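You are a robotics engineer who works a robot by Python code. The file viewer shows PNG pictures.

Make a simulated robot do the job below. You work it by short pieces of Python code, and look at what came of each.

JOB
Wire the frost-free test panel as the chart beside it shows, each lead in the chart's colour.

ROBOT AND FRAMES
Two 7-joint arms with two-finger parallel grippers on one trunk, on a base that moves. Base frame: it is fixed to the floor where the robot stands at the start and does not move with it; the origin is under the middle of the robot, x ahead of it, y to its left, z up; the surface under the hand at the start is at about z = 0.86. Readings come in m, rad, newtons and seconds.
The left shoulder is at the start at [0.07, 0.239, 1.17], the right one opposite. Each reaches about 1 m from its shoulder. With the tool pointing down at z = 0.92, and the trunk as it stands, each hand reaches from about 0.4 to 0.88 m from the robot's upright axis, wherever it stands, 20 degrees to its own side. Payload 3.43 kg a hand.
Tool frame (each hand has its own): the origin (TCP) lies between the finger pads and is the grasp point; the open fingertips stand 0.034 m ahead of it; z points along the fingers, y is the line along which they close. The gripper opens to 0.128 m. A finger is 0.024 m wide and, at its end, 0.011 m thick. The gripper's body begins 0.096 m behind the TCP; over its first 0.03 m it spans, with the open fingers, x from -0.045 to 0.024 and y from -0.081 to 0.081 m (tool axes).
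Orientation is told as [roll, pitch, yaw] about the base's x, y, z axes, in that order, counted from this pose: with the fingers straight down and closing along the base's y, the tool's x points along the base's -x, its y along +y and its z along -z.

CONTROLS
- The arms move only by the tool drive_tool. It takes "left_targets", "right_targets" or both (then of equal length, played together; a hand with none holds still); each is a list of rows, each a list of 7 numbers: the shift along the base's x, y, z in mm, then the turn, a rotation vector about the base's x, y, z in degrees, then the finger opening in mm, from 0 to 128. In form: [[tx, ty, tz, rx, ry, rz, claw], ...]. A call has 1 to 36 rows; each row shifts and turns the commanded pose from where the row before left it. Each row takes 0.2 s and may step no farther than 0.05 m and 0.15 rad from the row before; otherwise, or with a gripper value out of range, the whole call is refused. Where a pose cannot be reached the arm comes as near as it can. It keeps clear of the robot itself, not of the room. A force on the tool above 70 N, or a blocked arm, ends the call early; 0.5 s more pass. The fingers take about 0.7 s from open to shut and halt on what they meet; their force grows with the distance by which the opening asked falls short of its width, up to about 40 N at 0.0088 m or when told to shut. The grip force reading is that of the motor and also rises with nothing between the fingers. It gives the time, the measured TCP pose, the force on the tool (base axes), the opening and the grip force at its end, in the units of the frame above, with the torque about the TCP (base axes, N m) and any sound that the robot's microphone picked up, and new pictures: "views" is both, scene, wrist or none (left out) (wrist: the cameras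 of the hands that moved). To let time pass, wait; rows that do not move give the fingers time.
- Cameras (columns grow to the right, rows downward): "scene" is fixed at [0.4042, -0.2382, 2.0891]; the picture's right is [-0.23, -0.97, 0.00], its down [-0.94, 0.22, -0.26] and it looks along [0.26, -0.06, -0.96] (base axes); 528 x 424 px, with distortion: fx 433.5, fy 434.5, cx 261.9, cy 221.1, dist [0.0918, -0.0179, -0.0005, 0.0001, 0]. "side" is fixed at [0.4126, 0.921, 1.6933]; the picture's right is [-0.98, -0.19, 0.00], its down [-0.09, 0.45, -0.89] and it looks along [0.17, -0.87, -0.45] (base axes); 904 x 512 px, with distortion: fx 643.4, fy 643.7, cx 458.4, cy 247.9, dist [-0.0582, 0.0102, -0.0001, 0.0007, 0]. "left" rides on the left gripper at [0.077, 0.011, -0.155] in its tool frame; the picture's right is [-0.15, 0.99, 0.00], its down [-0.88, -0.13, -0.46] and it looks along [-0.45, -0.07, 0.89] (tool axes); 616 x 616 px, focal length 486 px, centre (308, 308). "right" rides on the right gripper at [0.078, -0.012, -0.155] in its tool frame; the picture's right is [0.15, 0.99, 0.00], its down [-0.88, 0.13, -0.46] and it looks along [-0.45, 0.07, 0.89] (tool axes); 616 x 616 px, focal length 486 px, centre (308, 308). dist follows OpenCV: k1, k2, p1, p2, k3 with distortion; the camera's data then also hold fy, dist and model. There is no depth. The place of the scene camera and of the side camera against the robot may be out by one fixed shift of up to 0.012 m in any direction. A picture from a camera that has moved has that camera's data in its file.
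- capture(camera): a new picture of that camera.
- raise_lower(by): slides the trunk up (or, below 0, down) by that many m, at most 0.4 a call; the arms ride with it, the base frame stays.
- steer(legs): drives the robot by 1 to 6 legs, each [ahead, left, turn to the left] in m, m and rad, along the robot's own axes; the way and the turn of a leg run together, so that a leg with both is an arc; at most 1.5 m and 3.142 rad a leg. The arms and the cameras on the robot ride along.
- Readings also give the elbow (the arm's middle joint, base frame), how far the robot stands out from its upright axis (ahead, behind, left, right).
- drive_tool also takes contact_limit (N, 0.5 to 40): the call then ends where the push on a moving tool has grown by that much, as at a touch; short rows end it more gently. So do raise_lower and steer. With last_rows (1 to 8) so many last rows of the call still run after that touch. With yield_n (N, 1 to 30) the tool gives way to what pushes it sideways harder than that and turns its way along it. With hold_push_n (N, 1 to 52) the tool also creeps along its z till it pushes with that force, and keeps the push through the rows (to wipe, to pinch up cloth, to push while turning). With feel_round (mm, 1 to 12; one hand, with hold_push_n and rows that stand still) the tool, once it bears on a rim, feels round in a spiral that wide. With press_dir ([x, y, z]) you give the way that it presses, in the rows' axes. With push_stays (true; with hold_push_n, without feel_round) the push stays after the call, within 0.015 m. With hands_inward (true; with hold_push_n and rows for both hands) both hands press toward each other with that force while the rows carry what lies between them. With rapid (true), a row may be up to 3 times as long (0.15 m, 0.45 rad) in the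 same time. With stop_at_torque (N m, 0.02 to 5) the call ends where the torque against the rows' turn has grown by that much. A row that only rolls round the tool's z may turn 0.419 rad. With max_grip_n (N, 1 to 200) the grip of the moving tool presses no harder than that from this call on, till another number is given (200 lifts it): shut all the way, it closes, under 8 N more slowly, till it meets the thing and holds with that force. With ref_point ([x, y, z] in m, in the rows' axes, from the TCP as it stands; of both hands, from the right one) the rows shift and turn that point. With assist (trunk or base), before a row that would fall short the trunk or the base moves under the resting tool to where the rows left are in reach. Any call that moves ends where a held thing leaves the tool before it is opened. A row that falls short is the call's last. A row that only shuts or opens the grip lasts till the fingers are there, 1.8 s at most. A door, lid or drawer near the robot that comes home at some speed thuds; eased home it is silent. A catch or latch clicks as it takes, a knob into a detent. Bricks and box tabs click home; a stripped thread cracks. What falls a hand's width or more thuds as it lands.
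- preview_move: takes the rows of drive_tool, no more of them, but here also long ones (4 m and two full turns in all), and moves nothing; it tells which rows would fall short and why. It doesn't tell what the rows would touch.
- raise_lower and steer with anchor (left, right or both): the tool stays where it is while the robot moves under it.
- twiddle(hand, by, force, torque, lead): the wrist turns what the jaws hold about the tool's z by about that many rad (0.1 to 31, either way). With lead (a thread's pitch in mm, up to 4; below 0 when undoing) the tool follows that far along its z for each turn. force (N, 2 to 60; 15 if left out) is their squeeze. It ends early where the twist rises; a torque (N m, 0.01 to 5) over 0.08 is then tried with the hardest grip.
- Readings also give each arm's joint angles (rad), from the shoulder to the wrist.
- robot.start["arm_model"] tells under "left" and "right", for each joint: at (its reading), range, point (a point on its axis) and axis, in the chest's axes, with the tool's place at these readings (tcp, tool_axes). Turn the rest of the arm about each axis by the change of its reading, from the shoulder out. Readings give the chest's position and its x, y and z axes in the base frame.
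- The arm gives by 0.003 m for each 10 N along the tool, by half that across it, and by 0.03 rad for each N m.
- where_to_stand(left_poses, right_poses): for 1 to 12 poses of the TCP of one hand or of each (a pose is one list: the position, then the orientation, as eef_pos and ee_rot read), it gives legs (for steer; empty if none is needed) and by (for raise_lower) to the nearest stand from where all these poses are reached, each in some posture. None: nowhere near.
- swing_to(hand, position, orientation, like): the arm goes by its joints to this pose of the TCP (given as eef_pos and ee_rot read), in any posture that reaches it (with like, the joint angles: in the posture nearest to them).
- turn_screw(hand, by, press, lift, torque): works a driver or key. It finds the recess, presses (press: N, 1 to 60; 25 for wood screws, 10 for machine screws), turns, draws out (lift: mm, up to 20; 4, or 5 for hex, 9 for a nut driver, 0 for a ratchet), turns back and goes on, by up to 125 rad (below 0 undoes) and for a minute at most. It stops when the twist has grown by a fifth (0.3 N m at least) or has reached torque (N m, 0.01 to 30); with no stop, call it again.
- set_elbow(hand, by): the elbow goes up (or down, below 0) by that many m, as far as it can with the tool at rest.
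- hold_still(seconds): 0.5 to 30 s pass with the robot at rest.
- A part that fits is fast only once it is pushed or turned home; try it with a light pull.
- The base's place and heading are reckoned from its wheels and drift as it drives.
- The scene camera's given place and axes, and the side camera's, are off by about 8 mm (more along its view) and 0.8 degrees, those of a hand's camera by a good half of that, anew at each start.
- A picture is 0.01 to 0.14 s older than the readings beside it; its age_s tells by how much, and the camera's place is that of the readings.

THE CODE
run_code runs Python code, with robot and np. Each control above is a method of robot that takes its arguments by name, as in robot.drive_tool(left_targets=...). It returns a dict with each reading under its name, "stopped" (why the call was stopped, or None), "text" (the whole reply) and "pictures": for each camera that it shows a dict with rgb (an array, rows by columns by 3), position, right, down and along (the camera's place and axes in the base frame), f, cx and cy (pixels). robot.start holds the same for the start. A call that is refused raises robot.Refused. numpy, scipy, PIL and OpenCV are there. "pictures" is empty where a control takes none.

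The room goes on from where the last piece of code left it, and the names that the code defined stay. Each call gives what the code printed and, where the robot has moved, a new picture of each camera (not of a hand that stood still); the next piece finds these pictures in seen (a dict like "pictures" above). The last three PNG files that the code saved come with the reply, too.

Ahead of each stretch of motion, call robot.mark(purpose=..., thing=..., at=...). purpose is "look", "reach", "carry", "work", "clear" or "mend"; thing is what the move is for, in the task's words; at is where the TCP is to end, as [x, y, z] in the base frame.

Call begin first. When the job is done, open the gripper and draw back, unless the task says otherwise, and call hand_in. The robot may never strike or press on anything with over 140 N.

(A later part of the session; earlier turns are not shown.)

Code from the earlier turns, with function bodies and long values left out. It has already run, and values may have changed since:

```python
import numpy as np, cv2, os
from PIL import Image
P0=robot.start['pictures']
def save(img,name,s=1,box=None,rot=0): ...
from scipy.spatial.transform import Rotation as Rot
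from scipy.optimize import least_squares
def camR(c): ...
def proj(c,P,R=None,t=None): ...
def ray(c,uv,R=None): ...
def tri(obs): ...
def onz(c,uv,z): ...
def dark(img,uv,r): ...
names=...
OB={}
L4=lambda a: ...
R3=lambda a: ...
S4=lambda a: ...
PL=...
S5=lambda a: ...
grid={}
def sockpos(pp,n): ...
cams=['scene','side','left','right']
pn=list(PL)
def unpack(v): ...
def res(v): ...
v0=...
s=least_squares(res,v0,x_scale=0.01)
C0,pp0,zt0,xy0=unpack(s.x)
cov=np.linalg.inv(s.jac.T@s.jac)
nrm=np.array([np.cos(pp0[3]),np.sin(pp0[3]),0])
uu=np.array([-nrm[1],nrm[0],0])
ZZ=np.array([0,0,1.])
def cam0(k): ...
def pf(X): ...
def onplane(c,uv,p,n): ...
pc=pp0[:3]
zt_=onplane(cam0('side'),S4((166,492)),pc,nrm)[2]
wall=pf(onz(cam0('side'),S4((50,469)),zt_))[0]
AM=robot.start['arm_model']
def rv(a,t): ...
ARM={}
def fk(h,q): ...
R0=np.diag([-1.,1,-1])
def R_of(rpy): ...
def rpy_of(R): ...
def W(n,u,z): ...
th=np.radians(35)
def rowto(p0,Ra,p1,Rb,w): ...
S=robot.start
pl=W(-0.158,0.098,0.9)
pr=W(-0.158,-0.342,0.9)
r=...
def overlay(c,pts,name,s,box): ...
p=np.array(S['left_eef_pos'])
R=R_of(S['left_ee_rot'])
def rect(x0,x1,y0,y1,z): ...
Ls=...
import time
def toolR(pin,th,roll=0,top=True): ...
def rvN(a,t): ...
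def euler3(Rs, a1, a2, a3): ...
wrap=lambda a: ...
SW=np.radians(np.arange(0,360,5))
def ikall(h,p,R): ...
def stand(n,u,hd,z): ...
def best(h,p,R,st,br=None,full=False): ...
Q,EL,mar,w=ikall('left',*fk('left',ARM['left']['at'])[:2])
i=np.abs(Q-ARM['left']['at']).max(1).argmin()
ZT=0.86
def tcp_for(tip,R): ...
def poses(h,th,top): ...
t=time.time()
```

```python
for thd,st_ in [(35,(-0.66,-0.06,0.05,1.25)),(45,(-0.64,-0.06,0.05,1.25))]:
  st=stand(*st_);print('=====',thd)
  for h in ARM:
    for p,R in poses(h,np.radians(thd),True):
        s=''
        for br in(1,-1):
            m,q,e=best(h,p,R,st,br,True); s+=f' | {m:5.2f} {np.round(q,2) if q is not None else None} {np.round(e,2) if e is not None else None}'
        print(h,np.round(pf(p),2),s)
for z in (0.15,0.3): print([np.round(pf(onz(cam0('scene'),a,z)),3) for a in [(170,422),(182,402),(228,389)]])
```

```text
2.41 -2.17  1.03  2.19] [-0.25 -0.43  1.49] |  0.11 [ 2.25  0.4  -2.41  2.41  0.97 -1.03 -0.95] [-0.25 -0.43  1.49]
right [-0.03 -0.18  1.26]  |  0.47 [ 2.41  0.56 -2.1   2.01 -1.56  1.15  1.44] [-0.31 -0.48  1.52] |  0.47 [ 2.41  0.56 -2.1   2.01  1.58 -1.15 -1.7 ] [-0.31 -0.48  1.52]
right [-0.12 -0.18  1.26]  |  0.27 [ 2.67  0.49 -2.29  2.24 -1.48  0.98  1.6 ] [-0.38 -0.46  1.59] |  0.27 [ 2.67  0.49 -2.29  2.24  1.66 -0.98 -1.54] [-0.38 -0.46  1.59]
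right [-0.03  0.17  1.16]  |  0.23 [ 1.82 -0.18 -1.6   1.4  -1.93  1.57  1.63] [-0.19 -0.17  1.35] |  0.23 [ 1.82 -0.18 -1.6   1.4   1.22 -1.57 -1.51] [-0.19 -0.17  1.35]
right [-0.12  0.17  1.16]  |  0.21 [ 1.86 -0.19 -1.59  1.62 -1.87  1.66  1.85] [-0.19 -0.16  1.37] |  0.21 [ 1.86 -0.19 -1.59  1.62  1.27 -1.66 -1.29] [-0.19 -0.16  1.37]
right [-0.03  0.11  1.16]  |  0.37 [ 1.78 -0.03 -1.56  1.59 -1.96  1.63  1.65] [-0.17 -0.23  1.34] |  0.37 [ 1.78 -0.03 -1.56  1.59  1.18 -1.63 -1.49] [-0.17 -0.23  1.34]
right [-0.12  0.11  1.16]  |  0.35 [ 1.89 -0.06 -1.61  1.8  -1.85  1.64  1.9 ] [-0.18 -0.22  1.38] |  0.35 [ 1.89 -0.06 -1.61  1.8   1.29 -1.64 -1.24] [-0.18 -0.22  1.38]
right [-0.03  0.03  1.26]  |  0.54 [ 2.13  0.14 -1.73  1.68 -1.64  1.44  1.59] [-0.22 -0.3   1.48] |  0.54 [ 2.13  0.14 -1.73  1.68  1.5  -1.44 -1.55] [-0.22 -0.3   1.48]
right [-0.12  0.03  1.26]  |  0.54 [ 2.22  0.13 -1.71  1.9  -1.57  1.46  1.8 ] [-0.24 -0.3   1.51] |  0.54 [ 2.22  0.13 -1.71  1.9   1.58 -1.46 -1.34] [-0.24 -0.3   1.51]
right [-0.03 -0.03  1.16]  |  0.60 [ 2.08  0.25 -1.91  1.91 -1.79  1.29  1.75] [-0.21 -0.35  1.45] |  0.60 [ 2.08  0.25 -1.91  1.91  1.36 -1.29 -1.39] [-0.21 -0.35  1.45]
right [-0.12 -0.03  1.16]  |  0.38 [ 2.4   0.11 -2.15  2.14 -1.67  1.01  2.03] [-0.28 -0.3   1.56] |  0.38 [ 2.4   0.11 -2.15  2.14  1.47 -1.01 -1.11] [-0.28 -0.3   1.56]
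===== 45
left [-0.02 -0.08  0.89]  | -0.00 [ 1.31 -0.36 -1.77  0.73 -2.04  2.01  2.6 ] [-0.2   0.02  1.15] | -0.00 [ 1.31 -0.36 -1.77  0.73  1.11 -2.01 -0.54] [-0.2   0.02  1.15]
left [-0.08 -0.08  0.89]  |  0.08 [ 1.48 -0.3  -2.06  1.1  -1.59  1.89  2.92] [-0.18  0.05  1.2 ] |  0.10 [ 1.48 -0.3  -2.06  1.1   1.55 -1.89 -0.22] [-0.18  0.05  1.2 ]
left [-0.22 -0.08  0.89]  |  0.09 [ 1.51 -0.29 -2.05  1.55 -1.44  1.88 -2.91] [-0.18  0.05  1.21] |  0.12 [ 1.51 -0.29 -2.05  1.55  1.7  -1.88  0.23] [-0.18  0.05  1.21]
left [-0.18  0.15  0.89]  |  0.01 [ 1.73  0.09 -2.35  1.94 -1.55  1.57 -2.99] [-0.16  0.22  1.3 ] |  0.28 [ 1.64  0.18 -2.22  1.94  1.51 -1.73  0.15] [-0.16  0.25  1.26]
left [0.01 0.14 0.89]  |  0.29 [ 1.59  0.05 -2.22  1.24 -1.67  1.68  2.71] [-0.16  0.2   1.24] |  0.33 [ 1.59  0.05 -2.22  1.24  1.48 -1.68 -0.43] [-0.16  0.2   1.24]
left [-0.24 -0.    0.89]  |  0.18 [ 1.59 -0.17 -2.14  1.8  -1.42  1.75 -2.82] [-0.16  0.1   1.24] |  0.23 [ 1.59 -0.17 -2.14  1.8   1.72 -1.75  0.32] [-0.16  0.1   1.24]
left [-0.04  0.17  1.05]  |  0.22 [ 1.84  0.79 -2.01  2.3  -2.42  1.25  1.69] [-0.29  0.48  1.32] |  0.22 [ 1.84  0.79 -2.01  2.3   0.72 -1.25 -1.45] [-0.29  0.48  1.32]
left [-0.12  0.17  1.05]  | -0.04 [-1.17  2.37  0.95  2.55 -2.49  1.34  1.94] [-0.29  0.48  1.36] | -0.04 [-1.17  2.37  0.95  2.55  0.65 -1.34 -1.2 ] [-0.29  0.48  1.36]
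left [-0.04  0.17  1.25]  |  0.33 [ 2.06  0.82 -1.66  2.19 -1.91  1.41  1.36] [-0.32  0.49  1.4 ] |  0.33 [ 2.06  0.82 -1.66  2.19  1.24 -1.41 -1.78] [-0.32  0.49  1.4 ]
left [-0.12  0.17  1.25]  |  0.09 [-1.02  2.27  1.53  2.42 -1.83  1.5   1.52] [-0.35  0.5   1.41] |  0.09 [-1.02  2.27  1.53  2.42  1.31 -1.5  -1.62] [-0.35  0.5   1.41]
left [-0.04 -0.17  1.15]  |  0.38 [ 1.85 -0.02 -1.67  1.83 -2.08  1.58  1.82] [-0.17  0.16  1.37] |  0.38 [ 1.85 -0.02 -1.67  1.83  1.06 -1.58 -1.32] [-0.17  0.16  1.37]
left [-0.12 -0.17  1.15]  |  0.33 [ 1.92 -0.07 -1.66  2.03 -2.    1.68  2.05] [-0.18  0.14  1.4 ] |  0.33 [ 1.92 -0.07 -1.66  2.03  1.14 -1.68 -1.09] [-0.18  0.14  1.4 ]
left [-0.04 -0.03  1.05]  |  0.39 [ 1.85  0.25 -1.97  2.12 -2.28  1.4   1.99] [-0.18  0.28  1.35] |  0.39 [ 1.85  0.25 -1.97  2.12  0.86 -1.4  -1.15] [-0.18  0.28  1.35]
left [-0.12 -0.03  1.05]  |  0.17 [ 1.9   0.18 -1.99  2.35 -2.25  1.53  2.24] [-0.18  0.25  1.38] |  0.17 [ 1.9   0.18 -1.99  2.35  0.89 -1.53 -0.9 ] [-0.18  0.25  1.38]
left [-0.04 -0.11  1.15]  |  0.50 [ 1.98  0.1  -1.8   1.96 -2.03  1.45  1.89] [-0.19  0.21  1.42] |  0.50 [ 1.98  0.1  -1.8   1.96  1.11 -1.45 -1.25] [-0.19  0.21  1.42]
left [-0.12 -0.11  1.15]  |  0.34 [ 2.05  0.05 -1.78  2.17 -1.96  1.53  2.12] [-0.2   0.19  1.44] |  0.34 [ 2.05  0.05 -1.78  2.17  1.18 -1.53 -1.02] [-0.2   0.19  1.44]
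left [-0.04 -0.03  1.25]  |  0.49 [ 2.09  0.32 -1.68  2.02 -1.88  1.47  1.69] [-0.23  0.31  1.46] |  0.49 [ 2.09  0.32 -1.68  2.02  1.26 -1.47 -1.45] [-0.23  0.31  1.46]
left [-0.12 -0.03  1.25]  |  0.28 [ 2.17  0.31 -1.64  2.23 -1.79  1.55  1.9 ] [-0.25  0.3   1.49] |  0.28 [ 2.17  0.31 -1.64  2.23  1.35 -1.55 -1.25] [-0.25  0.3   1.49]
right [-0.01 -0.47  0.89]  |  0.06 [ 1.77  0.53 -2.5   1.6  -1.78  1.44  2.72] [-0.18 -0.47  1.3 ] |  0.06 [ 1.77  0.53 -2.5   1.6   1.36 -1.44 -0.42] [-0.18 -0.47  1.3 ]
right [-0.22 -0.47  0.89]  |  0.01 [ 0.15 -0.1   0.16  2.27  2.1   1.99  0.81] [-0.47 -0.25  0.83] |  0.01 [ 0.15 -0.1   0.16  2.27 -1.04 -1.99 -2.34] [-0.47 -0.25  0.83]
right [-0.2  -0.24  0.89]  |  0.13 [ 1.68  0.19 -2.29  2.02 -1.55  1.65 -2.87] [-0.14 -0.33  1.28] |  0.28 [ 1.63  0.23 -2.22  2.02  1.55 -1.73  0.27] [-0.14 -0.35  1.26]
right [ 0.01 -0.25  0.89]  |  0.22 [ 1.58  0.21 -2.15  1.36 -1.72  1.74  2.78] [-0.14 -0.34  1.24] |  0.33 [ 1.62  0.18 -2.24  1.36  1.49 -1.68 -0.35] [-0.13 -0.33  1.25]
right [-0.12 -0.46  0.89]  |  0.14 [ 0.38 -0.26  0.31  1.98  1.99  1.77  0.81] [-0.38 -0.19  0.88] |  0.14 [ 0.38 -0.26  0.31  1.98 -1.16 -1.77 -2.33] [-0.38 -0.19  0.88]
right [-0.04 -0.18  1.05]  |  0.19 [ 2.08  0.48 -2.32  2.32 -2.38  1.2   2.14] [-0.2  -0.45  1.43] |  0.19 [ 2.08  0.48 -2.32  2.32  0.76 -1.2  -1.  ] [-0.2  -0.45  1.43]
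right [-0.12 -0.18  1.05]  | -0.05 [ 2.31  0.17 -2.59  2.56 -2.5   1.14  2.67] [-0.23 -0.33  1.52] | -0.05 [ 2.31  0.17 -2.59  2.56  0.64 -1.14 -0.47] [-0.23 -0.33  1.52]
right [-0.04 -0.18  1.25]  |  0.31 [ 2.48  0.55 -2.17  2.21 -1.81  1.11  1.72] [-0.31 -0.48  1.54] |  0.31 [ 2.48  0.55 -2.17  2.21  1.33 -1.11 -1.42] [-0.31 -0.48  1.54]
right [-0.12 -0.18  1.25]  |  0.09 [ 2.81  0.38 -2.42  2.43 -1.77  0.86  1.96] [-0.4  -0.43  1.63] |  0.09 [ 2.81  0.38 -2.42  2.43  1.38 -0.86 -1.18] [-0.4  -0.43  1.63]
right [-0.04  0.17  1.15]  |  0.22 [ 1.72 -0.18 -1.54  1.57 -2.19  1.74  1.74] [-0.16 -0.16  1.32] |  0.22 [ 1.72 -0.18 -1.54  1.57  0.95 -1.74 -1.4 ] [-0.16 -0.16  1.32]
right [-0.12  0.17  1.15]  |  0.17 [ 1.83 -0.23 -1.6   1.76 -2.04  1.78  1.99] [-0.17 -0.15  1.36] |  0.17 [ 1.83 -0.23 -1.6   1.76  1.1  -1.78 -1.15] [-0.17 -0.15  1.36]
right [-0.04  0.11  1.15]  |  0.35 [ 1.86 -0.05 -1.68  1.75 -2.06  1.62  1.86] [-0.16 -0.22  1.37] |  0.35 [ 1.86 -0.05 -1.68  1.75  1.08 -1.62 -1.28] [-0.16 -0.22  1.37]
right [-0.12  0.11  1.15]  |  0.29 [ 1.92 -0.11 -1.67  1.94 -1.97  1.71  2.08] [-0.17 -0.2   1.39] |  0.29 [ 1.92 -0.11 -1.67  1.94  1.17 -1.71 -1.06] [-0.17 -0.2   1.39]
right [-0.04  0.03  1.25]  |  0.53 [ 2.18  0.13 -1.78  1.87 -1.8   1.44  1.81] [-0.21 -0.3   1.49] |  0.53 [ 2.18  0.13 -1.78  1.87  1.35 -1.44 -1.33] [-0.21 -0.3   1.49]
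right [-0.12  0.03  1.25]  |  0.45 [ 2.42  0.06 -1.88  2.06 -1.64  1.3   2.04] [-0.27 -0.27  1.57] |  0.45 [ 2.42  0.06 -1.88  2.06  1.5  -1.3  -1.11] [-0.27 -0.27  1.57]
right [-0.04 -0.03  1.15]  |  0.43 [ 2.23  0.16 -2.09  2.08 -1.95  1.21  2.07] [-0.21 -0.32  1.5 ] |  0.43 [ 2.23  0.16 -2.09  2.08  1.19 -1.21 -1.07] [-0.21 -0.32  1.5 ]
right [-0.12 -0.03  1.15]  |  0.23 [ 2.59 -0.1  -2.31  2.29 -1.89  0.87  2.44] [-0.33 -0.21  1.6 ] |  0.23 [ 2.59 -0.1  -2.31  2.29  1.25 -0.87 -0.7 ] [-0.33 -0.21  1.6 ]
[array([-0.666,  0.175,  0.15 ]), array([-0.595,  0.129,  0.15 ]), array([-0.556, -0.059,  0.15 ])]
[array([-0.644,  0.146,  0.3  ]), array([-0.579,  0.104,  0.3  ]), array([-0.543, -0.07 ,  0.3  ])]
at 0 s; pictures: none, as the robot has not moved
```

```python
def swivel(h,EL,w):
    S_=ARM[h]['pt'][1]; a=(w-S_)/np.linalg.norm(w-S_); dn=-ZZ+(a@ZZ)*a; dn/=np.linalg.norm(dn)
    out=np.cross(a,dn)*(1 if h=='left' else -1)
    e=EL-S_; return np.degrees(np.arctan2(e@out,e@dn))
def strip(h,p,R,st,br):
    o,Rb=st; r=ikall(h,Rb.T@(p-o),Rb.T@R)
    if r is None: return 'unreach'
    Q,EL,mar,w=r; ew=EL@Rb.T+o; d=ew-np.r_[pp0[:2],0]; en,eu=d@nrm,d@uu; sw=swivel(h,EL,w)
    s=''
    for a in range(-30,180,10):
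        k=(np.abs(sw-a)<5)&(Q[:,5]*br>0)&(Q[:,1]<np.pi/2)
        if not k.any(): s+='?';continue
        i=np.where(k)[0][mar[k].argmax()]
        if mar[i]<0.03: s+='.'
        elif eu[i]<-0.564+0.07: s+='W'
        elif ew[i,2]<0.94 and en[i]>-0.35: s+='T'
        else: s+=str(min(9,int(mar[i]*10)))
    return s
th=np.radians(33)
sts=[(-0.66,-0.06,0.0,1.3),(-0.70,-0.06,0.0,1.43),(-0.64,-0.12,0,1.43),(-0.70,-0.0,-0.2,1.35)]
for h in ARM:
    print(h,sts)
    for p,R in poses(h,th,False):
        print(np.round(pf(p),2).tolist().__repr__().ljust(22),' || '.join(strip(h,p,R,stand(*s),1)+'|'+strip(h,p,R,stand(*s),-1) for s in sts))
```

```text
left [(-0.66, -0.06, 0.0, 1.3), (-0.7, -0.06, 0.0, 1.43), (-0.64, -0.12, 0, 1.43), (-0.7, -0.0, -0.2, 1.35)]
[-0.02, -0.07, 0.9]    ..........01121110...|..........01121110... || unreach|unreach || ...00...112332221....|...01111112332221.... || ...00..01122221110...|...001111122221110...
[-0.08, -0.07, 0.9]    ............1222110..|............0000000.. || ........111111100....|.....001111111100.... || ..0......01233321....|..0......011100.0.... || ..........01223221...|..........01111111...
[-0.22, -0.07, 0.9]    ............122210...|............00000.... || ..........0122210....|..................... || ...........123321....|............00111.... || ...........0233210...|............0000.....
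[-0.18, 0.15, 0.9]     ............124310...|..................... || .110......01234310...|.110......0110....... || 0110.......023431....|0110.......00........ || ............12431....|.....................
[0.01, 0.14, 0.9]      .00........1234421...|.00........1233321... || 01121...0234444420...|011223333344444420... || 012220...123345421...|012221111123343321... || 1110.....011234420...|1110.....011233320...
[-0.24, 0.0, 0.9]      ............0233210..|............0111110.. || ...........123421....|..................... || .0.........023321....|.0..........01111.... || ...........0134320...|...........0111110...
[-0.03, 0.17, 1.06]    .......0123333331....|.......0123333331.... || ......01223344431....|01222334456666531.... || ......01223333331....|01112233444444431.... || 00....01223333320....|00....01223333320....
[-0.12, 0.17, 1.06]    ........011111110....|........011111110.... || .......1122333320....|01111223333333320.... || ......01111111110....|01011111111111110.... || ........011111110....|........011111110....
[-0.03, 0.17, 1.26]    .........12444431....|.........12444431.... || ........123455531....|........123455531.... || ........12333331.....|........12333331..... || .........0234442.....|.........0234442.....
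[-0.12, 0.17, 1.26]    ..........1222220....|..........1222220.... || .........12222221....|.........12222221.... || .........0000000.....|.........0000000..... || ..........111111.....|..........111111.....
[-0.03, -0.17, 1.16]   ..........12344433210|..........12344433210 || ........123444433210.|....0111123444433210. || ........012345543210.|........012345543210. || .........12345544210.|.........12345544210.
[-0.12, -0.17, 1.16]   ...........0234333210|...........0234333210 || ........012344332210.|........012344332210. || ..........0124443321.|..........0124443321. || ..........01244443210|..........01244443210
[-0.03, -0.03, 1.06]   ........01234555321..|........01234555321.. || ..0.....0123445421...|..1222233445675421... || ........1123344310...|.02211122345555310... || ..0....01234565421...|.000...01234565421...
[-0.12, -0.03, 1.06]   ..........122222221..|..........122222221.. || ..00....0123344421...|..1111111234455421... || ........0112222210...|.01100001122222210... || .........012333321...|.........012333321...
[-0.03, -0.11, 1.16]   ..........12355544210|..........12355544210 || ........123455554210.|...00001123455554210. || ........01234554321..|........01234554321.. || .........0124565321..|.........0124565321..
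[-0.12, -0.11, 1.16]   ...........1244444321|...........1244444321 || .........12345543210.|.........12345543210. || ..........0122222210.|..........0122222210. || ...........124554321.|...........124554321.
[-0.03, -0.03, 1.26]   ..........0134665321.|..........0134665321. || ........01235665321..|........01235665321.. || .........0133333310..|.........0133333310.. || ..........123565320..|..........123565320..
[-0.12, -0.03, 1.26]   ...........1233333210|...........1233333210 || ..........0234444310.|..........0234444310. || ...........11111111..|...........11111111.. || ...........023333310.|...........023333310.
right [(-0.66, -0.06, 0.0, 1.3), (-0.7, -0.06, 0.0, 1.43), (-0.64, -0.12, 0, 1.43), (-0.7, -0.0, -0.2, 1.35)]
[-0.01, -0.48, 0.9]    12110....WWWWWWWW0...|12110....WWWWWWWW0... || 23331....124566431...|234443333344566431... || 123220...WWWWWWWW0...|12322111WWWWWWWWW0... || 22331....134566421...|223333333344566421...
[-0.22, -0.48, 0.9]    01..........WWWWW....|01..........WWW...... || 122210...WWWWWWWW....|1222100.WWWWWWWW..... || 01210......WWWWWW....|01210......WWW....... || 12210.....WWWWWWW....|12210.....WWWWWWW....
[-0.2, -0.25, 0.9]     ............023310...|................00... || .10.......0123421....|.10.......000........ || .0.........123321....|.0............000.... || .0.........0134310...|.0.........0110......
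[0.01, -0.26, 0.9]     .00........0123431...|.00........0123331... || 01121...0234444420...|011223333344444420... || .0111...0123344320...|.01111111123333320... || ..011...0233333221...|..0112222333333221...
[-0.12, -0.47, 0.9]    010.........WWWWW....|010.........WWWWW.... || 123220...WWWWWWWW0...|12322111WWWWWWWWW0... || 012100...WWWWWWWWW...|012100...WWWWWWW..... || 122210...1WWWWWW20...|1222110001WWWWWW20...
[-0.03, -0.18, 1.06]   ........12WWWW4420...|........12WWWW4420... || .......0123WW44320...|.0222233445WW65320... || ........0WWWWW4321...|..1211122WWWWW5321... || ......012345566431...|..1111223456776431...
[-0.12, -0.18, 1.06]   ..........WWWWW111...|..........WWWWW111... || ........0WWWWW3310...|.01111122WWWWW4310... || ..0.....WWWWW33310...|.0110000WWWWW33310... || ......01223WWW4421...|..0...01223WWW4421...
[-0.03, -0.18, 1.26]   ..........1WWW55310..|..........1WWW55310.. || ........012WWW55310..|........012WWW55310.. || .........0WWWWW4321..|.........0WWWWW4321.. || ........12346775320..|........12346775320..
[-0.12, -0.18, 1.26]   ...........WWWW2221..|...........WWWW2221.. || .........0WWWWW221...|.........0WWWWW221... || ...........WWWW11110.|...........WWWW11110. || .........02WWW44321..|.........02WWW44321..
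[-0.03, 0.17, 1.16]    ........0011111110...|........0011111110... || ........011111100....|.......0011111100.... || .....................|..................... || ..........00000......|..........00000......
[-0.12, 0.17, 1.16]    ..........01111110...|..........01111110... || ........011111110....|.......0111111110.... || .....................|..................... || .........0000000.....|.........0000000.....
[-0.03, 0.11, 1.16]    .........01233322210.|.........01233322210. || ........12233222110..|.....01122233222110.. || ........111111110....|.......0111111110.... || .......01111221110...|.......01111221110...
[-0.12, 0.11, 1.16]    ...........122222110.|...........122222110. || ........01123222110..|........01123222110.. || .........0111100.....|.........0111100..... || ........0122222110...|........0122222110...
[-0.03, 0.03, 1.26]    ..........01344443321|..........01344443321 || ........012344443321.|........012344443321. || .........01233332210.|.........01233332210. || ........0123333332210|........0123333332210
[-0.12, 0.03, 1.26]    ...........0134444322|...........0134444322 || ..........02344433210|..........02344433210 || ...........123322110.|...........123322110. || ..........02344433211|..........02344433211
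[-0.03, -0.03, 1.16]   ..........1235655321.|..........1235655321. || ...0...012345655321..|...0000112345655321.. || ........012344433210.|........012344433210. || .......0123455544321.|.......0123455544321.
[-0.12, -0.03, 1.16]   ...........1244444321|...........1244444321 || .........01345543210.|.........01345543210. || ..........0124433210.|..........0124433210. || .........023455443210|.........023455443210
at 0 s; pictures: none, as the robot has not moved
```

```python
PLG={n:pf(np.r_[p,0])[:2] for n,p in zip(pn,xy0) if n[0]!='T'}
def poses2(h,th):
    out=[]
    if h=='left':
        for k in ['red2_L','yel1_L','brown2_L','blue1_L','green_L']:
            n,u=PLG[k]; R=toolR(uu,th,0,False); out.append((tcp_for(W(min(n,-0.03),u,ZT+0.01),R),R))
        so=[(0.17,1.03),(0.11,1.23),(-0.17,1.13),(-0.03,1.23)]
    else:
        for k in ['red1_R','yel1_R','brown2_R','brown1_R','blue2_R']:
            n,u=PLG[k]; R=toolR(-uu,th,0,False); out.append((tcp_for(W(n,u,ZT+0.01),R),R))
        so=[(-0.183,1.03),(-0.183,1.23),(0.13,1.13),(0.03,1.23)]
    R=toolR(nrm,th,0,False)
    for u,z in so:
        for n in(-0.015,-0.08): out.append((tcp_for(W(n,u,z),R),R))
    return out
def evalp(h,p,R,st):
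    o,Rb=st; r=ikall(h,Rb.T@(p-o),Rb.T@R)
    if r is None: return -1,-1
    Q,EL,mar,w=r; eu=(EL@Rb.T+o-np.r_[pp0[:2],0])@uu; sw=swivel(h,EL,w)
    k=(Q[:,5]>0)&(Q[:,1]<np.pi/2)&(sw>80)
    if not k.any(): return -1,-1
    m=min(mar[k].max(),Q[0,3]-0.25); k2=k&(mar>min(0.0,mar[k].max()-1e-6))
    return m,eu[k2].min()+0.564
t=time.time(); rr=[]
PS={(h,d):poses2(h,np.radians(d)) for h,ds in (('left',(30,35)),('right',(35,42,48))) for d in ds}
for n in(-0.68,-0.72,-0.76,-0.8):
  for u in(-0.04,0.02,0.08):
    for hd in(-0.4,-0.25,-0.1,0.05):
      for z in(1.22,1.3,1.38,1.44):
        st=stand(n,u,hd,z); E={k:np.array([evalp(k[0],p,R,st) for p,R in v]).min(0) for k,v in PS.items()}
        for dl in(30,35):
            for dr in(35,42,48):
                rr.append((min(E['left',dl][0],E['right',dr][0],(E['right',dr][1]-0.045)*5),n,u,hd,z,dl,dr,round(E['left',dl][0],2),np.round(E['right',dr],3)))
rr.sort(key=lambda a:-a[0]); print(time.time()-t)
for a in rr[:25]: print(a)
```

```text
33.59877395629883
(np.float64(0.1288914708044347), -0.72, 0.08, -0.25, 1.3, 30, 48, np.float64(0.25), array([0.218, 0.071]))
(np.float64(0.1288914708044347), -0.72, 0.08, -0.25, 1.3, 35, 48, np.float64(0.16), array([0.218, 0.071]))
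(np.float64(0.0822938506580808), -0.68, 0.08, -0.25, 1.38, 30, 42, np.float64(0.22), array([0.244, 0.061]))
(np.float64(0.0822938506580808), -0.68, 0.08, -0.25, 1.38, 35, 42, np.float64(0.15), array([0.244, 0.061]))
(np.float64(0.06943490907116344), -0.72, 0.08, -0.25, 1.3, 30, 42, np.float64(0.25), array([0.263, 0.059]))
(np.float64(0.06943490907116344), -0.72, 0.08, -0.25, 1.3, 35, 42, np.float64(0.16), array([0.263, 0.059]))
(np.float64(0.06614428329125444), -0.68, 0.08, -0.25, 1.38, 30, 48, np.float64(0.22), array([0.066, 0.066]))
(np.float64(0.06614428329125444), -0.68, 0.08, -0.25, 1.38, 35, 48, np.float64(0.15), array([0.066, 0.066]))
(np.float64(0.05923047479863763), -0.68, 0.08, -0.4, 1.3, 30, 42, np.float64(0.06), array([0.151, 0.059]))
(np.float64(0.05923047479863763), -0.68, 0.08, -0.4, 1.3, 30, 48, np.float64(0.06), array([0.161, 0.071]))
(np.float64(0.05126287870514022), -0.72, 0.08, -0.25, 1.22, 30, 48, np.float64(0.26), array([0.294, 0.055]))
(np.float64(0.05126287870514022), -0.72, 0.08, -0.25, 1.22, 35, 48, np.float64(0.19), array([0.294, 0.055]))
(np.float64(0.05104768871760611), -0.68, 0.08, -0.4, 1.22, 30, 48, np.float64(0.06), array([0.166, 0.055]))
(np.float64(0.041910522453240326), -0.68, 0.08, -0.25, 1.3, 30, 48, np.float64(0.17), array([0.249, 0.053]))
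(np.float64(0.041910522453240326), -0.68, 0.08, -0.25, 1.3, 35, 48, np.float64(0.12), array([0.249, 0.053]))
(np.float64(0.011382318058658844), -0.68, 0.08, -0.25, 1.38, 30, 35, np.float64(0.22), array([0.301, 0.047]))
(np.float64(0.011382318058658844), -0.68, 0.08, -0.25, 1.38, 35, 35, np.float64(0.15), array([0.301, 0.047]))
(np.float64(0.008697336065232708), -0.68, 0.08, -0.4, 1.3, 35, 42, np.float64(0.01), array([0.151, 0.059]))
(np.float64(0.008697336065232708), -0.68, 0.08, -0.4, 1.3, 35, 48, np.float64(0.01), array([0.161, 0.071]))
(np.float64(0.007153029307188294), -0.68, 0.08, -0.4, 1.3, 30, 35, np.float64(0.06), array([0.132, 0.046]))
(np.float64(0.007153029307188294), -0.68, 0.08, -0.4, 1.3, 35, 35, np.float64(0.01), array([0.132, 0.046]))
(np.float64(0.006217034045162481), -0.72, 0.08, -0.25, 1.3, 30, 35, np.float64(0.25), array([0.27 , 0.046]))
(np.float64(0.006217034045162481), -0.72, 0.08, -0.25, 1.3, 35, 35, np.float64(0.16), array([0.27 , 0.046]))
(np.float64(0.0028826779407189335), -0.68, 0.02, -0.25, 1.44, 30, 42, np.float64(0.16), array([0.029, 0.046]))
(np.float64(0.0028826779407189335), -0.68, 0.02, -0.25, 1.44, 35, 42, np.float64(0.11), array([0.029, 0.046]))
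at 0 s; pictures: none, as the robot has not moved
```

```python
t=time.time(); rr=[]
PS={(h,d):poses2(h,np.radians(d)) for h,ds in (('left',(30,35,40)),('right',(35,40,45))) for d in ds}
for n in(-0.64,-0.68,-0.72):
  for u in(0.08,0.14,0.2,0.26):
    for hd in(-0.65,-0.55,-0.45,-0.35,-0.25,-0.15):
      for z in(1.17,1.24,1.31,1.38):
        st=stand(n,u,hd,z); E={k:np.array([evalp(k[0],p,R,st) for p,R in v]).min(0) for k,v in PS.items()}
        for dl in(30,35,40):
            for dr in(35,40,45):
                rr.append((round(float(min(E['left',dl][0],E['right',dr][0],(E['right',dr][1]-0.045)*5)),3),n,u,hd,z,dl,dr,round(float(E['left',dl][0]),2),np.round(E['right',dr],3)))
rr.sort(key=lambda a:-a[0]); print(time.time()-t)
for a in rr[:25]: print(a)
for a in [(382,160),(492,160),(437,110),(437,222)]: print('bucket',pf(onz(cam0('left'),a,0.27)))
print(pf(np.array([0,0,0.])))
save(P0['side']['rgb'],'a.png',3,(400,150,904,512))
save(P0['right']['rgb'],'b.png',2,(200,0,616,200))
```

```text
55.99229550361633
(0.174, -0.68, 0.14, -0.35, 1.17, 30, 45, 0.2, array([0.333, 0.08 ]))
(0.172, -0.68, 0.14, -0.35, 1.31, 30, 35, 0.17, array([0.179, 0.087]))
(0.172, -0.68, 0.14, -0.35, 1.31, 30, 40, 0.17, array([0.204, 0.094]))
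(0.172, -0.68, 0.14, -0.35, 1.31, 30, 45, 0.17, array([0.198, 0.102]))
(0.165, -0.68, 0.14, -0.35, 1.24, 30, 40, 0.17, array([0.338, 0.082]))
(0.165, -0.68, 0.14, -0.35, 1.24, 30, 45, 0.17, array([0.327, 0.088]))
(0.154, -0.68, 0.14, -0.35, 1.24, 30, 35, 0.17, array([0.324, 0.076]))
(0.147, -0.68, 0.14, -0.35, 1.17, 30, 40, 0.2, array([0.339, 0.074]))
(0.146, -0.64, 0.2, -0.35, 1.17, 30, 35, 0.15, array([0.396, 0.107]))
(0.146, -0.64, 0.2, -0.35, 1.17, 30, 40, 0.15, array([0.337, 0.11 ]))
(0.146, -0.64, 0.2, -0.35, 1.17, 30, 45, 0.15, array([0.288, 0.114]))
(0.142, -0.64, 0.14, -0.25, 1.31, 30, 45, 0.14, array([0.219, 0.076]))
(0.142, -0.68, 0.14, -0.25, 1.24, 30, 45, 0.14, array([0.29 , 0.078]))
(0.138, -0.64, 0.2, -0.35, 1.24, 30, 35, 0.14, array([0.378, 0.113]))
(0.138, -0.64, 0.2, -0.35, 1.24, 30, 40, 0.14, array([0.359, 0.117]))
(0.138, -0.64, 0.2, -0.35, 1.24, 30, 45, 0.14, array([0.302, 0.121]))
(0.138, -0.68, 0.14, -0.35, 1.17, 35, 40, 0.14, array([0.339, 0.074]))
(0.138, -0.68, 0.14, -0.35, 1.17, 35, 45, 0.14, array([0.333, 0.08 ]))
(0.133, -0.68, 0.14, -0.25, 1.24, 30, 40, 0.14, array([0.359, 0.072]))
(0.126, -0.64, 0.2, -0.45, 1.17, 30, 35, 0.13, array([0.38 , 0.118]))
(0.126, -0.64, 0.2, -0.45, 1.17, 30, 40, 0.13, array([0.361, 0.121]))
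(0.126, -0.64, 0.2, -0.45, 1.17, 30, 45, 0.13, array([0.342, 0.124]))
(0.126, -0.68, 0.14, -0.45, 1.17, 30, 35, 0.13, array([0.209, 0.082]))
(0.126, -0.68, 0.14, -0.45, 1.17, 30, 40, 0.13, array([0.231, 0.087]))
(0.126, -0.68, 0.14, -0.45, 1.17, 30, 45, 0.13, array([0.247, 0.092]))
bucket [-0.1783  0.2848  0.27  ]
bucket [-0.1898  0.5671  0.27  ]
bucket [-0.3024  0.4062  0.27  ]
bucket [-0.0213  0.4527  0.27  ]
[-0.8299 -0.0362  0.    ]
at 0 s; pictures: a.png, b.png
```

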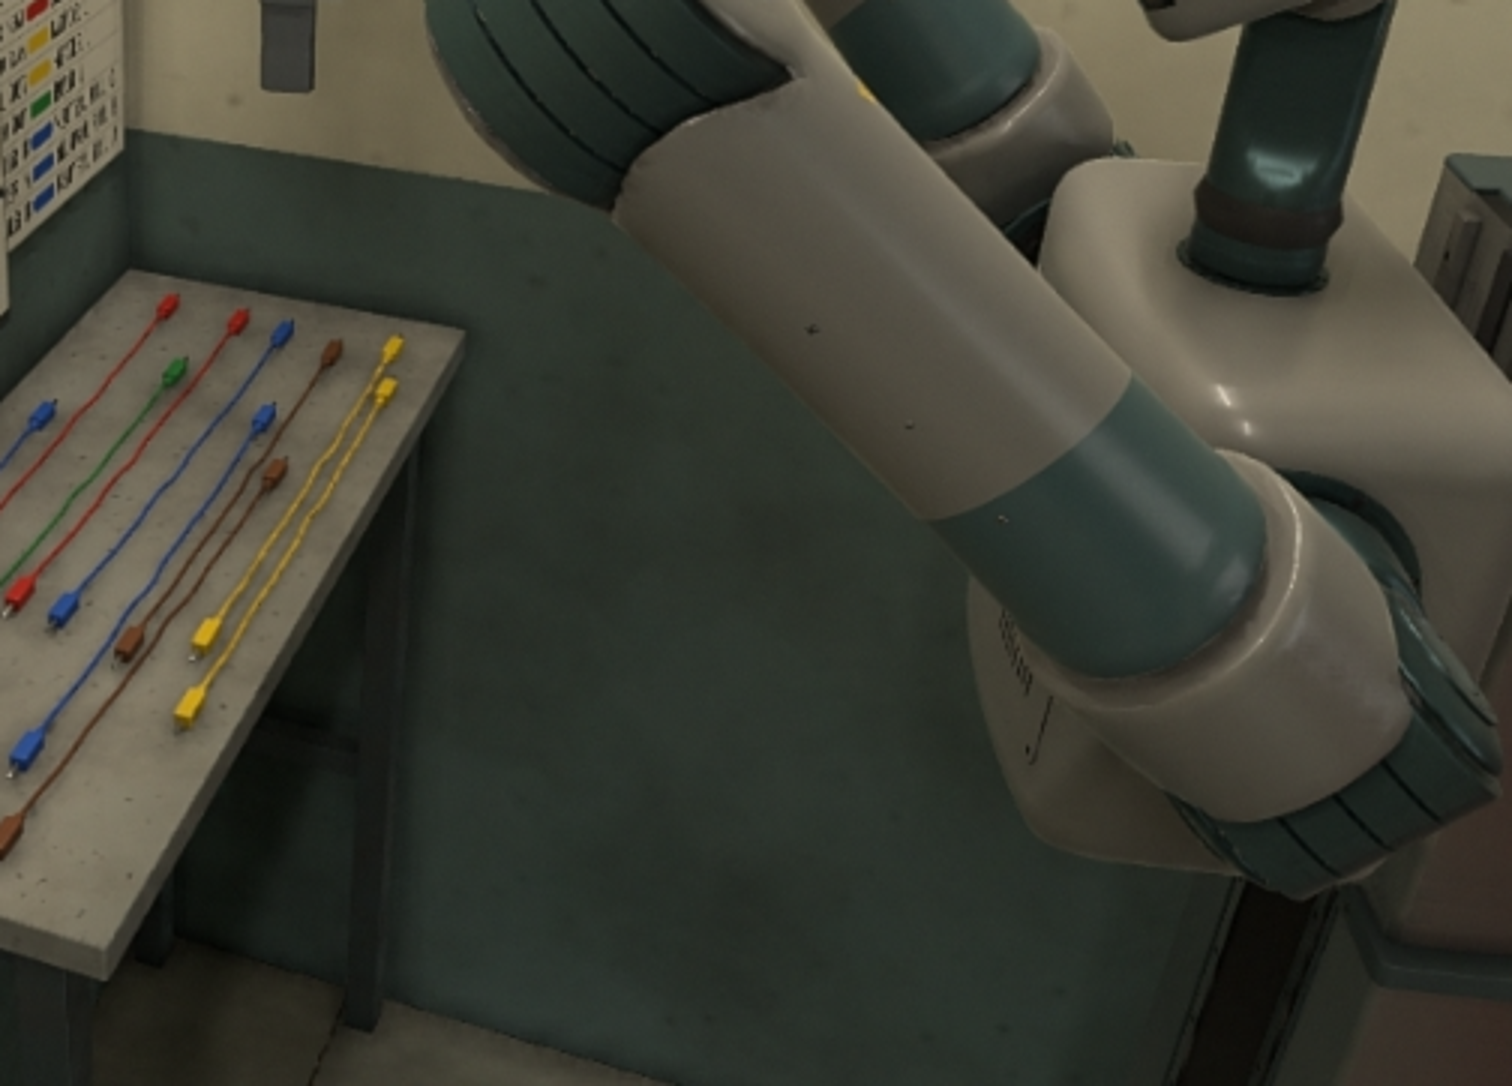

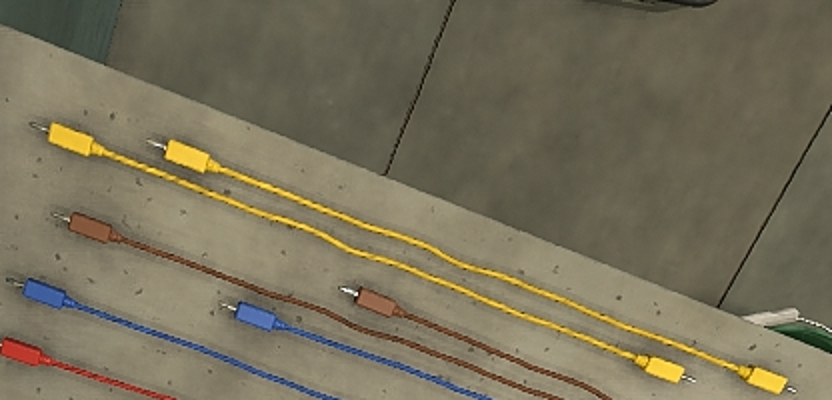

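```python
def boxpts(x0,x1,y0,y1,z0,z1,step=0.012):
    xs=np.linspace(x0,x1,max(2,int(abs(x1-x0)/step)+2));ys=np.linspace(y0,y1,max(2,int(abs(y1-y0)/step)+2));zs=np.linspace(z0,z1,max(2,int(abs(z1-z0)/step)+2))
    G=np.array(np.meshgrid(xs,ys,zs)).reshape(3,-1).T
    on=(np.isin(G[:,0],[xs[0],xs[-1]]).astype(int)+np.isin(G[:,1],[ys[0],ys[-1]])+np.isin(G[:,2],[zs[0],zs[-1]]))>=2
    return G[on]
def handmodel(h,w=0.026):
    sg=1 if h=='left' else -1
    B=[boxpts(-.025,.025,-.06,.06,-.15,-.096),boxpts(-.045,-.025,-.022,.022,-.147,-.10),boxpts(.06,.105,sg*.012-.016,sg*.012+.016,-.195,-.15),
       boxpts(-.012,.012,-w/2-.017,w/2+.017,-.096,-.0)]
    P=np.vstack(B); r=np.zeros(len(P))
    Sph=np.array([[0,0,-.16],[0,0,-.18],[0,0,-.2],[0,0,-.236],[.05,0,-.19]]); rr=np.array([.038,.038,.038,.055,.012])
    return np.vstack([P,Sph]),np.r_[r,rr]
HM={h:handmodel(h) for h in ARM}
def PF(X):
    d=np.atleast_2d(X)-np.r_[pp0[:2],0]; return np.c_[d@nrm,d@uu,d[:,2]]
def sdbox(P,lo,hi):
    q=np.maximum(np.array(lo)-P,P-np.array(hi)); return np.linalg.norm(np.maximum(q,0),axis=1)+np.minimum(q.max(1),0)
def envd(X,r):
    P=PF(X)
    return dict(panel=(sdbox(P,(0,-.211,ZT+.135),(.06,.211,ZT+.452))-r).min(),wall=(0.055-P[:,0]-r).min(),rwall=(P[:,1]+.564-r).min(),table=(sdbox(P,(-.27,-.564,ZT-.03),(.06,.226,ZT))-r).min())
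def handw(h,p,R): P,r=HM[h]; return p+P@R.T,r
def armw(h,q,st):
    o,Rb=st;p,R,pts,_=fk(h,q);pts=pts@Rb.T+o
    t=np.linspace(0,1,10)[:,None]
    return np.vstack([pts[1]+t*(pts[3]-pts[1]),pts[3]+t*(pts[5]-pts[3])]),np.r_[np.linspace(.05,.05,9),.062,.062,.055,.048,.045,.042,.04,.04,.04,.04,.05]
def pickR(h,pin,th,psi,phi):
    # psi, phi > 0 lean the wrist away from the wall
    sg=1 if h=='left' else -1
    return toolR(rv(ZZ,-sg*psi)@pin,th,-sg*phi,False)
d2r=np.radians
for h,pin in(('left',uu),('right',-uu)):
    R=pickR(h,pin,d2r(45),d2r(10),0);R2=pickR(h,pin,d2r(45),0,d2r(10));print(h,R[:,2]@nrm,R2[:,2]@nrm)
st=stand(-0.67,0.16,-0.35,1.23)
for k in ['red2_L','red2_R','red1_L','red1_R','blue1_L','blue1_R','green_L','green_R']:
    h='left' if k[-1]=='L' else 'right'; pin=uu if h=='left' else -uu; print(k)
    for thd in(32,40,46,52,56):
        o=[]
        for psi,phi in[(0,0),(5,4),(10,6),(12,9),(15,10),(18,12)]:
            R=pickR(h,pin,d2r(thd),d2r(psi),d2r(phi)); p=tcp_for(W(*PLG[k],ZT+0.002+0.012*np.sin(d2r(thd))),R)
            e=envd(*handw(h,p,R)); m,wc=evalp(h,p,R,st); o.append(f"{min(e['panel'],e['wall'],e['rwall'])*1000:4.0f}/{m:5.2f}")
        print('   ',thd,'  '.join(o),' table %.0f'%(e['table']*1000))
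```

```text
left 0.12278780396897288 0.12278780396897282
right 0.12278780396897285 0.12278780396897286
red2_L
    32   20/ 0.20    34/ 0.22    43/ 0.25    51/ 0.25    56/ 0.26    64/ 0.27  table 24
    40   20/ 0.07    35/ 0.11    45/ 0.14    54/ 0.15    59/ 0.16    67/ 0.19  table 21
    46   20/-1.00    37/ 0.01    47/ 0.06    56/ 0.08    62/ 0.09    70/ 0.11  table 19
    52   20/-1.00    38/-1.00    50/-0.04    58/-0.00    64/ 0.02    73/ 0.04  table 16
    56   20/-1.00    40/-1.00    53/-1.00    60/-0.07    67/-0.03    75/-0.01  table 15
red2_R
    32   74/ 0.61    77/ 0.66    74/ 0.68    72/ 0.69    70/ 0.67    68/ 0.63  table 24
    40   74/ 0.53    82/ 0.58    79/ 0.58    77/ 0.57    75/ 0.53    73/ 0.52  table 21
    46   63/ 0.51    85/ 0.55    82/ 0.51    81/ 0.50    79/ 0.45    76/ 0.43  table 19
    52   50/ 0.45    75/ 0.48    85/ 0.46    84/ 0.42    82/ 0.39    79/ 0.34  table 16
    56   43/ 0.44    69/ 0.47    87/ 0.41    86/ 0.38    84/ 0.34    82/ 0.30  table 15
red1_L
    32  -39/-1.00   -28/ 0.16   -18/ 0.20   -11/ 0.23    -5/ 0.25    -1/ 0.27  table 24
    40  -32/-1.00   -25/-1.00   -14/ 0.06    -7/ 0.12    -2/ 0.14     3/ 0.18  table 21
    46  -22/-1.00   -24/-1.00   -12/-1.00    -4/-0.04    -0/ 0.05     8/ 0.09  table 19
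    52  -22/-1.00   -13/-1.00    -8/-1.00    -0/-1.00     5/-1.00    13/-0.01  table 16
    56  -16/-1.00    -4/-1.00    -6/-1.00     3/-1.00     9/-1.00    17/-1.00  table 15
red1_R
    32    5/ 0.44    18/ 0.65    27/ 0.75    36/ 0.72    41/ 0.73    47/ 0.72  table 24
    40    5/ 0.50    19/ 0.67    29/ 0.64    38/ 0.62    44/ 0.61    48/ 0.56  table 21
    46    5/ 0.52    20/ 0.60    31/ 0.58    39/ 0.53    46/ 0.53    48/ 0.48  table 19
    52    5/ 0.52    20/ 0.56    32/ 0.51    40/ 0.46    47/ 0.46    49/ 0.40  table 16
    56    5/ 0.51    20/ 0.49    32/ 0.46    40/ 0.44    47/ 0.40    49/ 0.38  table 15
blue1_L
    32  -66/ 0.40   -38/ 0.40   -28/ 0.42   -30/ 0.40   -26/ 0.42   -20/ 0.44  table 24
    40  -66/ 0.33   -36/ 0.33   -26/ 0.34   -27/ 0.34   -22/ 0.36   -16/ 0.36  table 21
    46  -66/ 0.26   -36/ 0.29   -25/ 0.28   -23/ 0.30   -17/ 0.31   -10/ 0.29  table 19
    52  -66/ 0.19   -36/ 0.23   -15/ 0.23   -17/ 0.25   -12/ 0.23    -6/ 0.25  table 16
    56  -66/ 0.14   -36/ 0.17   -12/ 0.20    -8/ 0.20    -9/ 0.22    -3/ 0.22  table 15
blue1_R
    32  -67/ 0.49   -38/ 0.57   -24/ 0.60   -26/ 0.63   -19/ 0.65   -10/ 0.67  table 24
    40  -67/ 0.43   -37/ 0.49   -26/ 0.52   -28/ 0.55   -23/ 0.56   -16/ 0.58  table 21
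    46  -67/ 0.39   -37/ 0.47   -25/ 0.49   -23/ 0.50   -18/ 0.51   -11/ 0.53  table 19
    52  -67/ 0.35   -36/ 0.41   -15/ 0.42   -17/ 0.45   -13/ 0.46    -6/ 0.49  table 16
    56  -67/ 0.32   -37/ 0.37   -12/ 0.41    -8/ 0.42    -9/ 0.43    -4/ 0.44  table 15
green_L
    32   -1/ 0.38    13/ 0.40    22/ 0.41    30/ 0.39    35/ 0.41    43/ 0.43  table 24
    40   -1/ 0.30    15/ 0.31    24/ 0.34    33/ 0.33    38/ 0.34    46/ 0.36  table 21
    46   -1/ 0.23    16/ 0.25    27/ 0.27    35/ 0.27    41/ 0.29    49/ 0.30  table 19
    52   -1/ 0.14    18/ 0.18    30/ 0.19    38/ 0.21    44/ 0.22    52/ 0.22  table 16
    56   -1/ 0.09    19/ 0.14    33/ 0.15    41/ 0.17    47/ 0.17    55/ 0.20  table 15
green_R
    32   14/ 0.53    41/ 0.58    61/ 0.62    72/ 0.65    79/ 0.67    89/ 0.62  table 24
    40    6/ 0.49    36/ 0.53    51/ 0.55    61/ 0.57    69/ 0.57    80/ 0.51  table 21
    46    6/ 0.42    33/ 0.45    45/ 0.47    56/ 0.49    65/ 0.49    76/ 0.45  table 19
    52    6/ 0.40    33/ 0.42    46/ 0.44    55/ 0.45    65/ 0.43    76/ 0.41  table 16
    56    6/ 0.35    33/ 0.36    45/ 0.38    55/ 0.39    65/ 0.41    76/ 0.35  table 15
at 0 s; pictures: none, as the robot has not moved
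```

```python
STD=(-0.67,0.16,-0.35,1.23)
stN=stand(*STD); st0=(np.array(robot.start['chest position']),np.eye(3))
def choose(h,p,R,st,sw0=140,br=1):
    o,Rb=st;Q,EL,mar,w=ikall(h,Rb.T@(p-o),Rb.T@R); sw=swivel(h,EL,w)
    k=np.where((Q[:,5]*br>0)&(Q[:,1]<np.pi/2))[0]; i=k[np.abs(sw[k]-sw0).argmin()]; return Q[i],mar[i]
q0=np.array(robot.start['right_joint angles'])
for (n,u,z,yaw,thd) in [(-0.17,-0.40,1.05,-45,40),(-0.2,-0.38,1.12,-60,40),(-0.2,-0.33,1.15,-20,40),(-0.15,-0.42,1.05,-70,45),(-0.15,-0.42,1.2,-45,50)]:
    R=toolR(rv(ZZ,d2r(yaw))@nrm,d2r(thd),0,False); p=W(n,u,z)
    q1,m=choose('right',p,R,stN)
    pr=stN[1].T@(p-stN[0]); print('target',(n,u,z,yaw),'rel',pr,'now at',pf(pr+st0[0]),q1,m)
    pa=fk('right',q0)[0]; dev=[];E=[]
    for t in np.linspace(0,1,11):
        q=q0+t*(q1-q0);pp_,RR,_,_=fk('right',q); d=(pr-pa)/np.linalg.norm(pr-pa); e=pp_-pa; dev.append(np.linalg.norm(e-d*np.clip(e@d,0,np.linalg.norm(pr-pa))))
        E.append(min(list(envd(*handw('right',pp_+st0[0],RR)).values())+list(envd(*armw('right',q,st0)).values())))
    print('   dev',np.round(dev,2),'clear',np.round(E,2))
```

```text
target (-0.17, -0.4, 1.05, -45) rel [ 0.6617 -0.3546 -0.18  ] now at [-0.1074 -0.2558  0.9887] [ 2.3425  0.5658 -2.7527  2.043  -2.1228  0.8387 -1.0957] -0.18711659583017903
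   dev [0.   0.24 0.44 0.59 0.67 0.68 0.63 0.54 0.39 0.21 0.  ] clear [ 0.12 -0.02 -0.04  0.06  0.19  0.21  0.19  0.17  0.15  0.08  0.08]
target (-0.2, -0.38, 1.12, -60) rel [ 0.6267 -0.3461 -0.11  ] now at [-0.1434 -0.2542  1.0587] [ 2.4756  0.5035 -2.6891  2.0799 -1.8204  1.0314 -1.0361] -0.12349574018866294
   dev [0.   0.23 0.44 0.59 0.67 0.69 0.65 0.55 0.4  0.21 0.  ] clear [ 0.12 -0.01 -0.04  0.05  0.19  0.21  0.2   0.19  0.16  0.14  0.1 ]
target (-0.2, -0.33, 1.15, -20) rel [ 0.6095 -0.2991 -0.08  ] now at [-0.1693 -0.2114  1.0887] [ 2.6722  0.602  -2.825   2.2121 -1.9836  0.575  -1.5319] -0.25935911842199966
   dev [0.   0.25 0.48 0.65 0.74 0.75 0.69 0.57 0.4  0.21 0.  ] clear [ 0.12 -0.03 -0.06  0.04  0.18  0.19  0.17  0.15  0.12  0.09  0.05]
target (-0.15, -0.42, 1.05, -70) rel [ 0.6874 -0.3665 -0.18  ] now at [-0.0799 -0.2626  0.9887] [ 2.1932  0.4753 -2.6034  1.8605 -1.9369  1.175  -0.8885] -0.03777491743661043
   dev [0.   0.22 0.4  0.54 0.62 0.63 0.6  0.53 0.39 0.21 0.  ] clear [ 0.12 -0.   -0.03  0.07  0.19  0.23  0.22  0.21  0.17  0.08  0.06]
target (-0.15, -0.42, 1.2, -45) rel [ 0.6874 -0.3665 -0.03  ] now at [-0.0799 -0.2626  1.1387] [ 2.564   0.587  -2.7004  1.9933 -1.9896  0.9128 -1.3031] -0.13476541368559536
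   dev [0.   0.24 0.45 0.61 0.7  0.71 0.65 0.55 0.4  0.21 0.  ] clear [ 0.12 -0.02 -0.05  0.04  0.17  0.19  0.18  0.16  0.13  0.1   0.07]
at 0 s; pictures: none, as the robot has not moved
```

```python
from scipy.spatial.transform import Slerp
S=dict(robot.start); LOG=[]; WID={'left':128.,'right':128.}
def upd(r):
    global S
    S={**S,**{k:v for k,v in r.items() if k not in('pictures',)}}; LOG.append({k:v for k,v in r.items() if k!='pictures'}); return r
def pose(h): return np.array(S[h+'_eef_pos'],float),R_of(S[h+'_ee_rot'])
def curst(): return np.array(S['chest position'],float),np.array(S['chest axes'],float).T
def mid(a,b,t):
    return (a[0]+t*(b[0]-a[0]),Rot.from_rotvec(t*Rot.from_matrix(b[1]@a[1].T).as_rotvec()).as_matrix()@a[1],a[2]+t*(b[2]-a[2]))
def dist(a,b): return max(np.linalg.norm(a[0]-b[0])/0.045,Rot.from_matrix(b[1]@a[1].T).magnitude()/0.135,1e-6)
def dense(wps,blend=1.0):
    # polyline with rounded corners; blend in rows' worth of way
    out=[wps[0]]
    for i in range(1,len(wps)-1):
        a,b,c=wps[i-1:i+2]; ta=min(0.5,blend/dist(a,b)); tc=min(0.5,blend/dist(b,c)); A=mid(b,a,ta);C=mid(b,c,tc)
        for t in np.linspace(0,1,7): out.append(mid(mid(A,b,t),mid(b,C,t),t))
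    out.append(wps[-1]); s=np.r_[0,np.cumsum([dist(a,b) for a,b in zip(out,out[1:])])]
    return out,s
def ease(N):
    v=np.minimum(np.minimum((np.arange(N)+0.8)/2.2,(N-np.arange(N)-0.4)/2.6),1); return np.cumsum(v)/v.sum(),v.sum()
def nrows(L,speed=1.0):
    N=2
    while ease(N)[1]*speed<L: N+=1
    return N
def sample(D,N):
    out,s=D; r=[]
    for f in ease(N)[0]*s[-1]:
        i=min(np.searchsorted(s,f-1e-12)-1,len(out)-2); i=max(i,0); r.append(mid(out[i],out[i+1],min(1,(f-s[i])/(s[i+1]-s[i]))))
    return r
def plan(left=None,right=None,speed=1.0,blend=1.0,delay={},early={},tail=0):
    D={}
    for h,w in(('left',left),('right',right)):
        if w is not None:
            wp=[pose(h)+(WID[h],)]
            for x in w: wp.append((np.array(x[0],float),x[1] if x[1] is not None else wp[-1][1],x[2] if len(x)>2 and x[2] is not None else wp[-1][2]))
            D[h]=dense(wp,blend)
    N=max(nrows(D[h][1][-1],speed)+delay.get(h,0)+early.get(h,0) for h in D); T={}
    for h in D:
        r=sample(D[h],N-delay.get(h,0)-early.get(h,0)); T[h]=[D[h][0][0]]*(1+delay.get(h,0))+r+[r[-1]]*(early.get(h,0)+tail)
    return T
def rows_of(T): return {h+'_targets':[[float(v) for v in rowto(a[0],a[1],b[0],b[1],np.clip(b[2],0,128))] for a,b in zip(t,t[1:])] for h,t in T.items()}
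def simq(h,traj,q=None,st=None):
    o,Rb=st or curst(); q=np.array(S[h+'_joint angles'] if q is None else q,float); m=ARM[h]; Q=[]
    for p,R,_ in traj:
        pt=Rb.T@(p-o);Rt=Rb.T@R
        for it in range(12):
            pp_,RR,pts,axs=fk(h,q); e=np.r_[pt-pp_,Rot.from_matrix(Rt@RR.T).as_rotvec()*0.3]
            J=np.vstack([np.cross(axs,pp_-pts).T,axs.T*0.3]); Ji=J.T@np.linalg.inv(J@J.T+1e-5*np.eye(6))
            g=np.maximum(0,0.2-(q-m['rng'][:,0]))-np.maximum(0,0.2-(m['rng'][:,1]-q))
            q=np.clip(q+Ji@e*0.7+(np.eye(7)-Ji@J)@g*0.3,m['rng'][:,0],m['rng'][:,1])
        Q.append(q.copy())
    return np.array(Q)
from scipy.spatial.distance import cdist
def check(T,pv=True):
    st=curst(); N=len(next(iter(T.values()))); B={}
    for h in ARM:
        tr=T.get(h,[pose(h)+(0,)]*N); Q=simq(h,tr) if h in T else np.array([S[h+'_joint angles']]*N)
        B[h]=[]; E={}
        for (p,R,w),q in zip(tr,Q):
            a=handw(h,p,R);b=armw(h,q,st);B[h].append((np.vstack([a[0],b[0]]),np.r_[a[1],b[1]]))
            for k,v in envd(*a).items(): E['h_'+k]=min(E.get('h_'+k,9),v)
            for k,v in envd(*b).items(): E['a_'+k]=min(E.get('a_'+k,9),v)
        if h in T:
            mar=np.minimum(Q-ARM[h]['rng'][:,0],ARM[h]['rng'][:,1]-Q)
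            print(h,'rows',N-1,{k:int(v*1000) for k,v in E.items() if v<0.06},'jointmargin %.2f (j%d)'%(mar.min(),mar.min(0).argmin()+1),'qend',np.round(Q[-1],2))
    d=[(cdist(a[0],b[0])-a[1][:,None]-b[1][None]).min() for a,b in zip(B['left'],B['right'])]
    tp=[np.linalg.norm((a[0]+.03*a[1][:,2])-(b[0]+.03*b[1][:,2])) for a,b in zip(*[T.get(h,[pose(h)]*N) for h in ARM])]
    print('arm-arm min %d mm at row %d; tips apart max %.3f'%(min(d)*1000,np.argmin(d),max(tp)))
    if pv: print('preview:',robot.preview_move(**rows_of(T))['text'])
def report(r,hs=None):
    if r.get('stopped'): print('STOPPED:',r['stopped'])
    for l in r['text'].split('\n'):
        if not any(l.startswith(k) for k in('left_','right_','time_s','trunk travel','robot x','stands out','chest')): print('  >',l)
    for h in hs or ARM:
        p,R=pose(h); print(h,'tip',pf(p+0.034*R[:,2]),'F(n,u,z)',np.round([np.dot(S[h+'_force'],a) for a in(nrm,uu,ZZ)],1),'w',S[h+'_width'],'g',S[h+'_grasp_force'],'q',np.round(S[h+'_joint angles'],2),'el',np.round(pf(np.array(S[h+'_elbow'])),3))
    print('t',S['time_s'],'chest z',S['chest position'][2])
def go(T,**kw):
    r=upd(robot.drive_tool(**rows_of(T),**kw))
    for h in T:
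        WID[h]=T[h][-1][2]; p,R=pose(h); print(h,'err mm',np.round((p-T[h][-1][0])*1000,1),'deg',np.round(np.degrees(Rot.from_matrix(R@T[h][-1][1].T).as_rotvec()),2))
    report(r,list(T)); return r
p,R=pose('right')
T=plan(right=[(p+[-0.02,0.125,-0.12],rv(np.array([0,1.,0]),-0.35)@R,30)]); check(T)
```

```text
right rows 6 {} jointmargin 0.01 (j2) qend [ 2.84 -0.37  2.36  1.8   0.75  1.17  2.24]
arm-arm min 127 mm at row 3; tips apart max 0.479
preview: every row is in reach
at 0 s; pictures: scene, side
```

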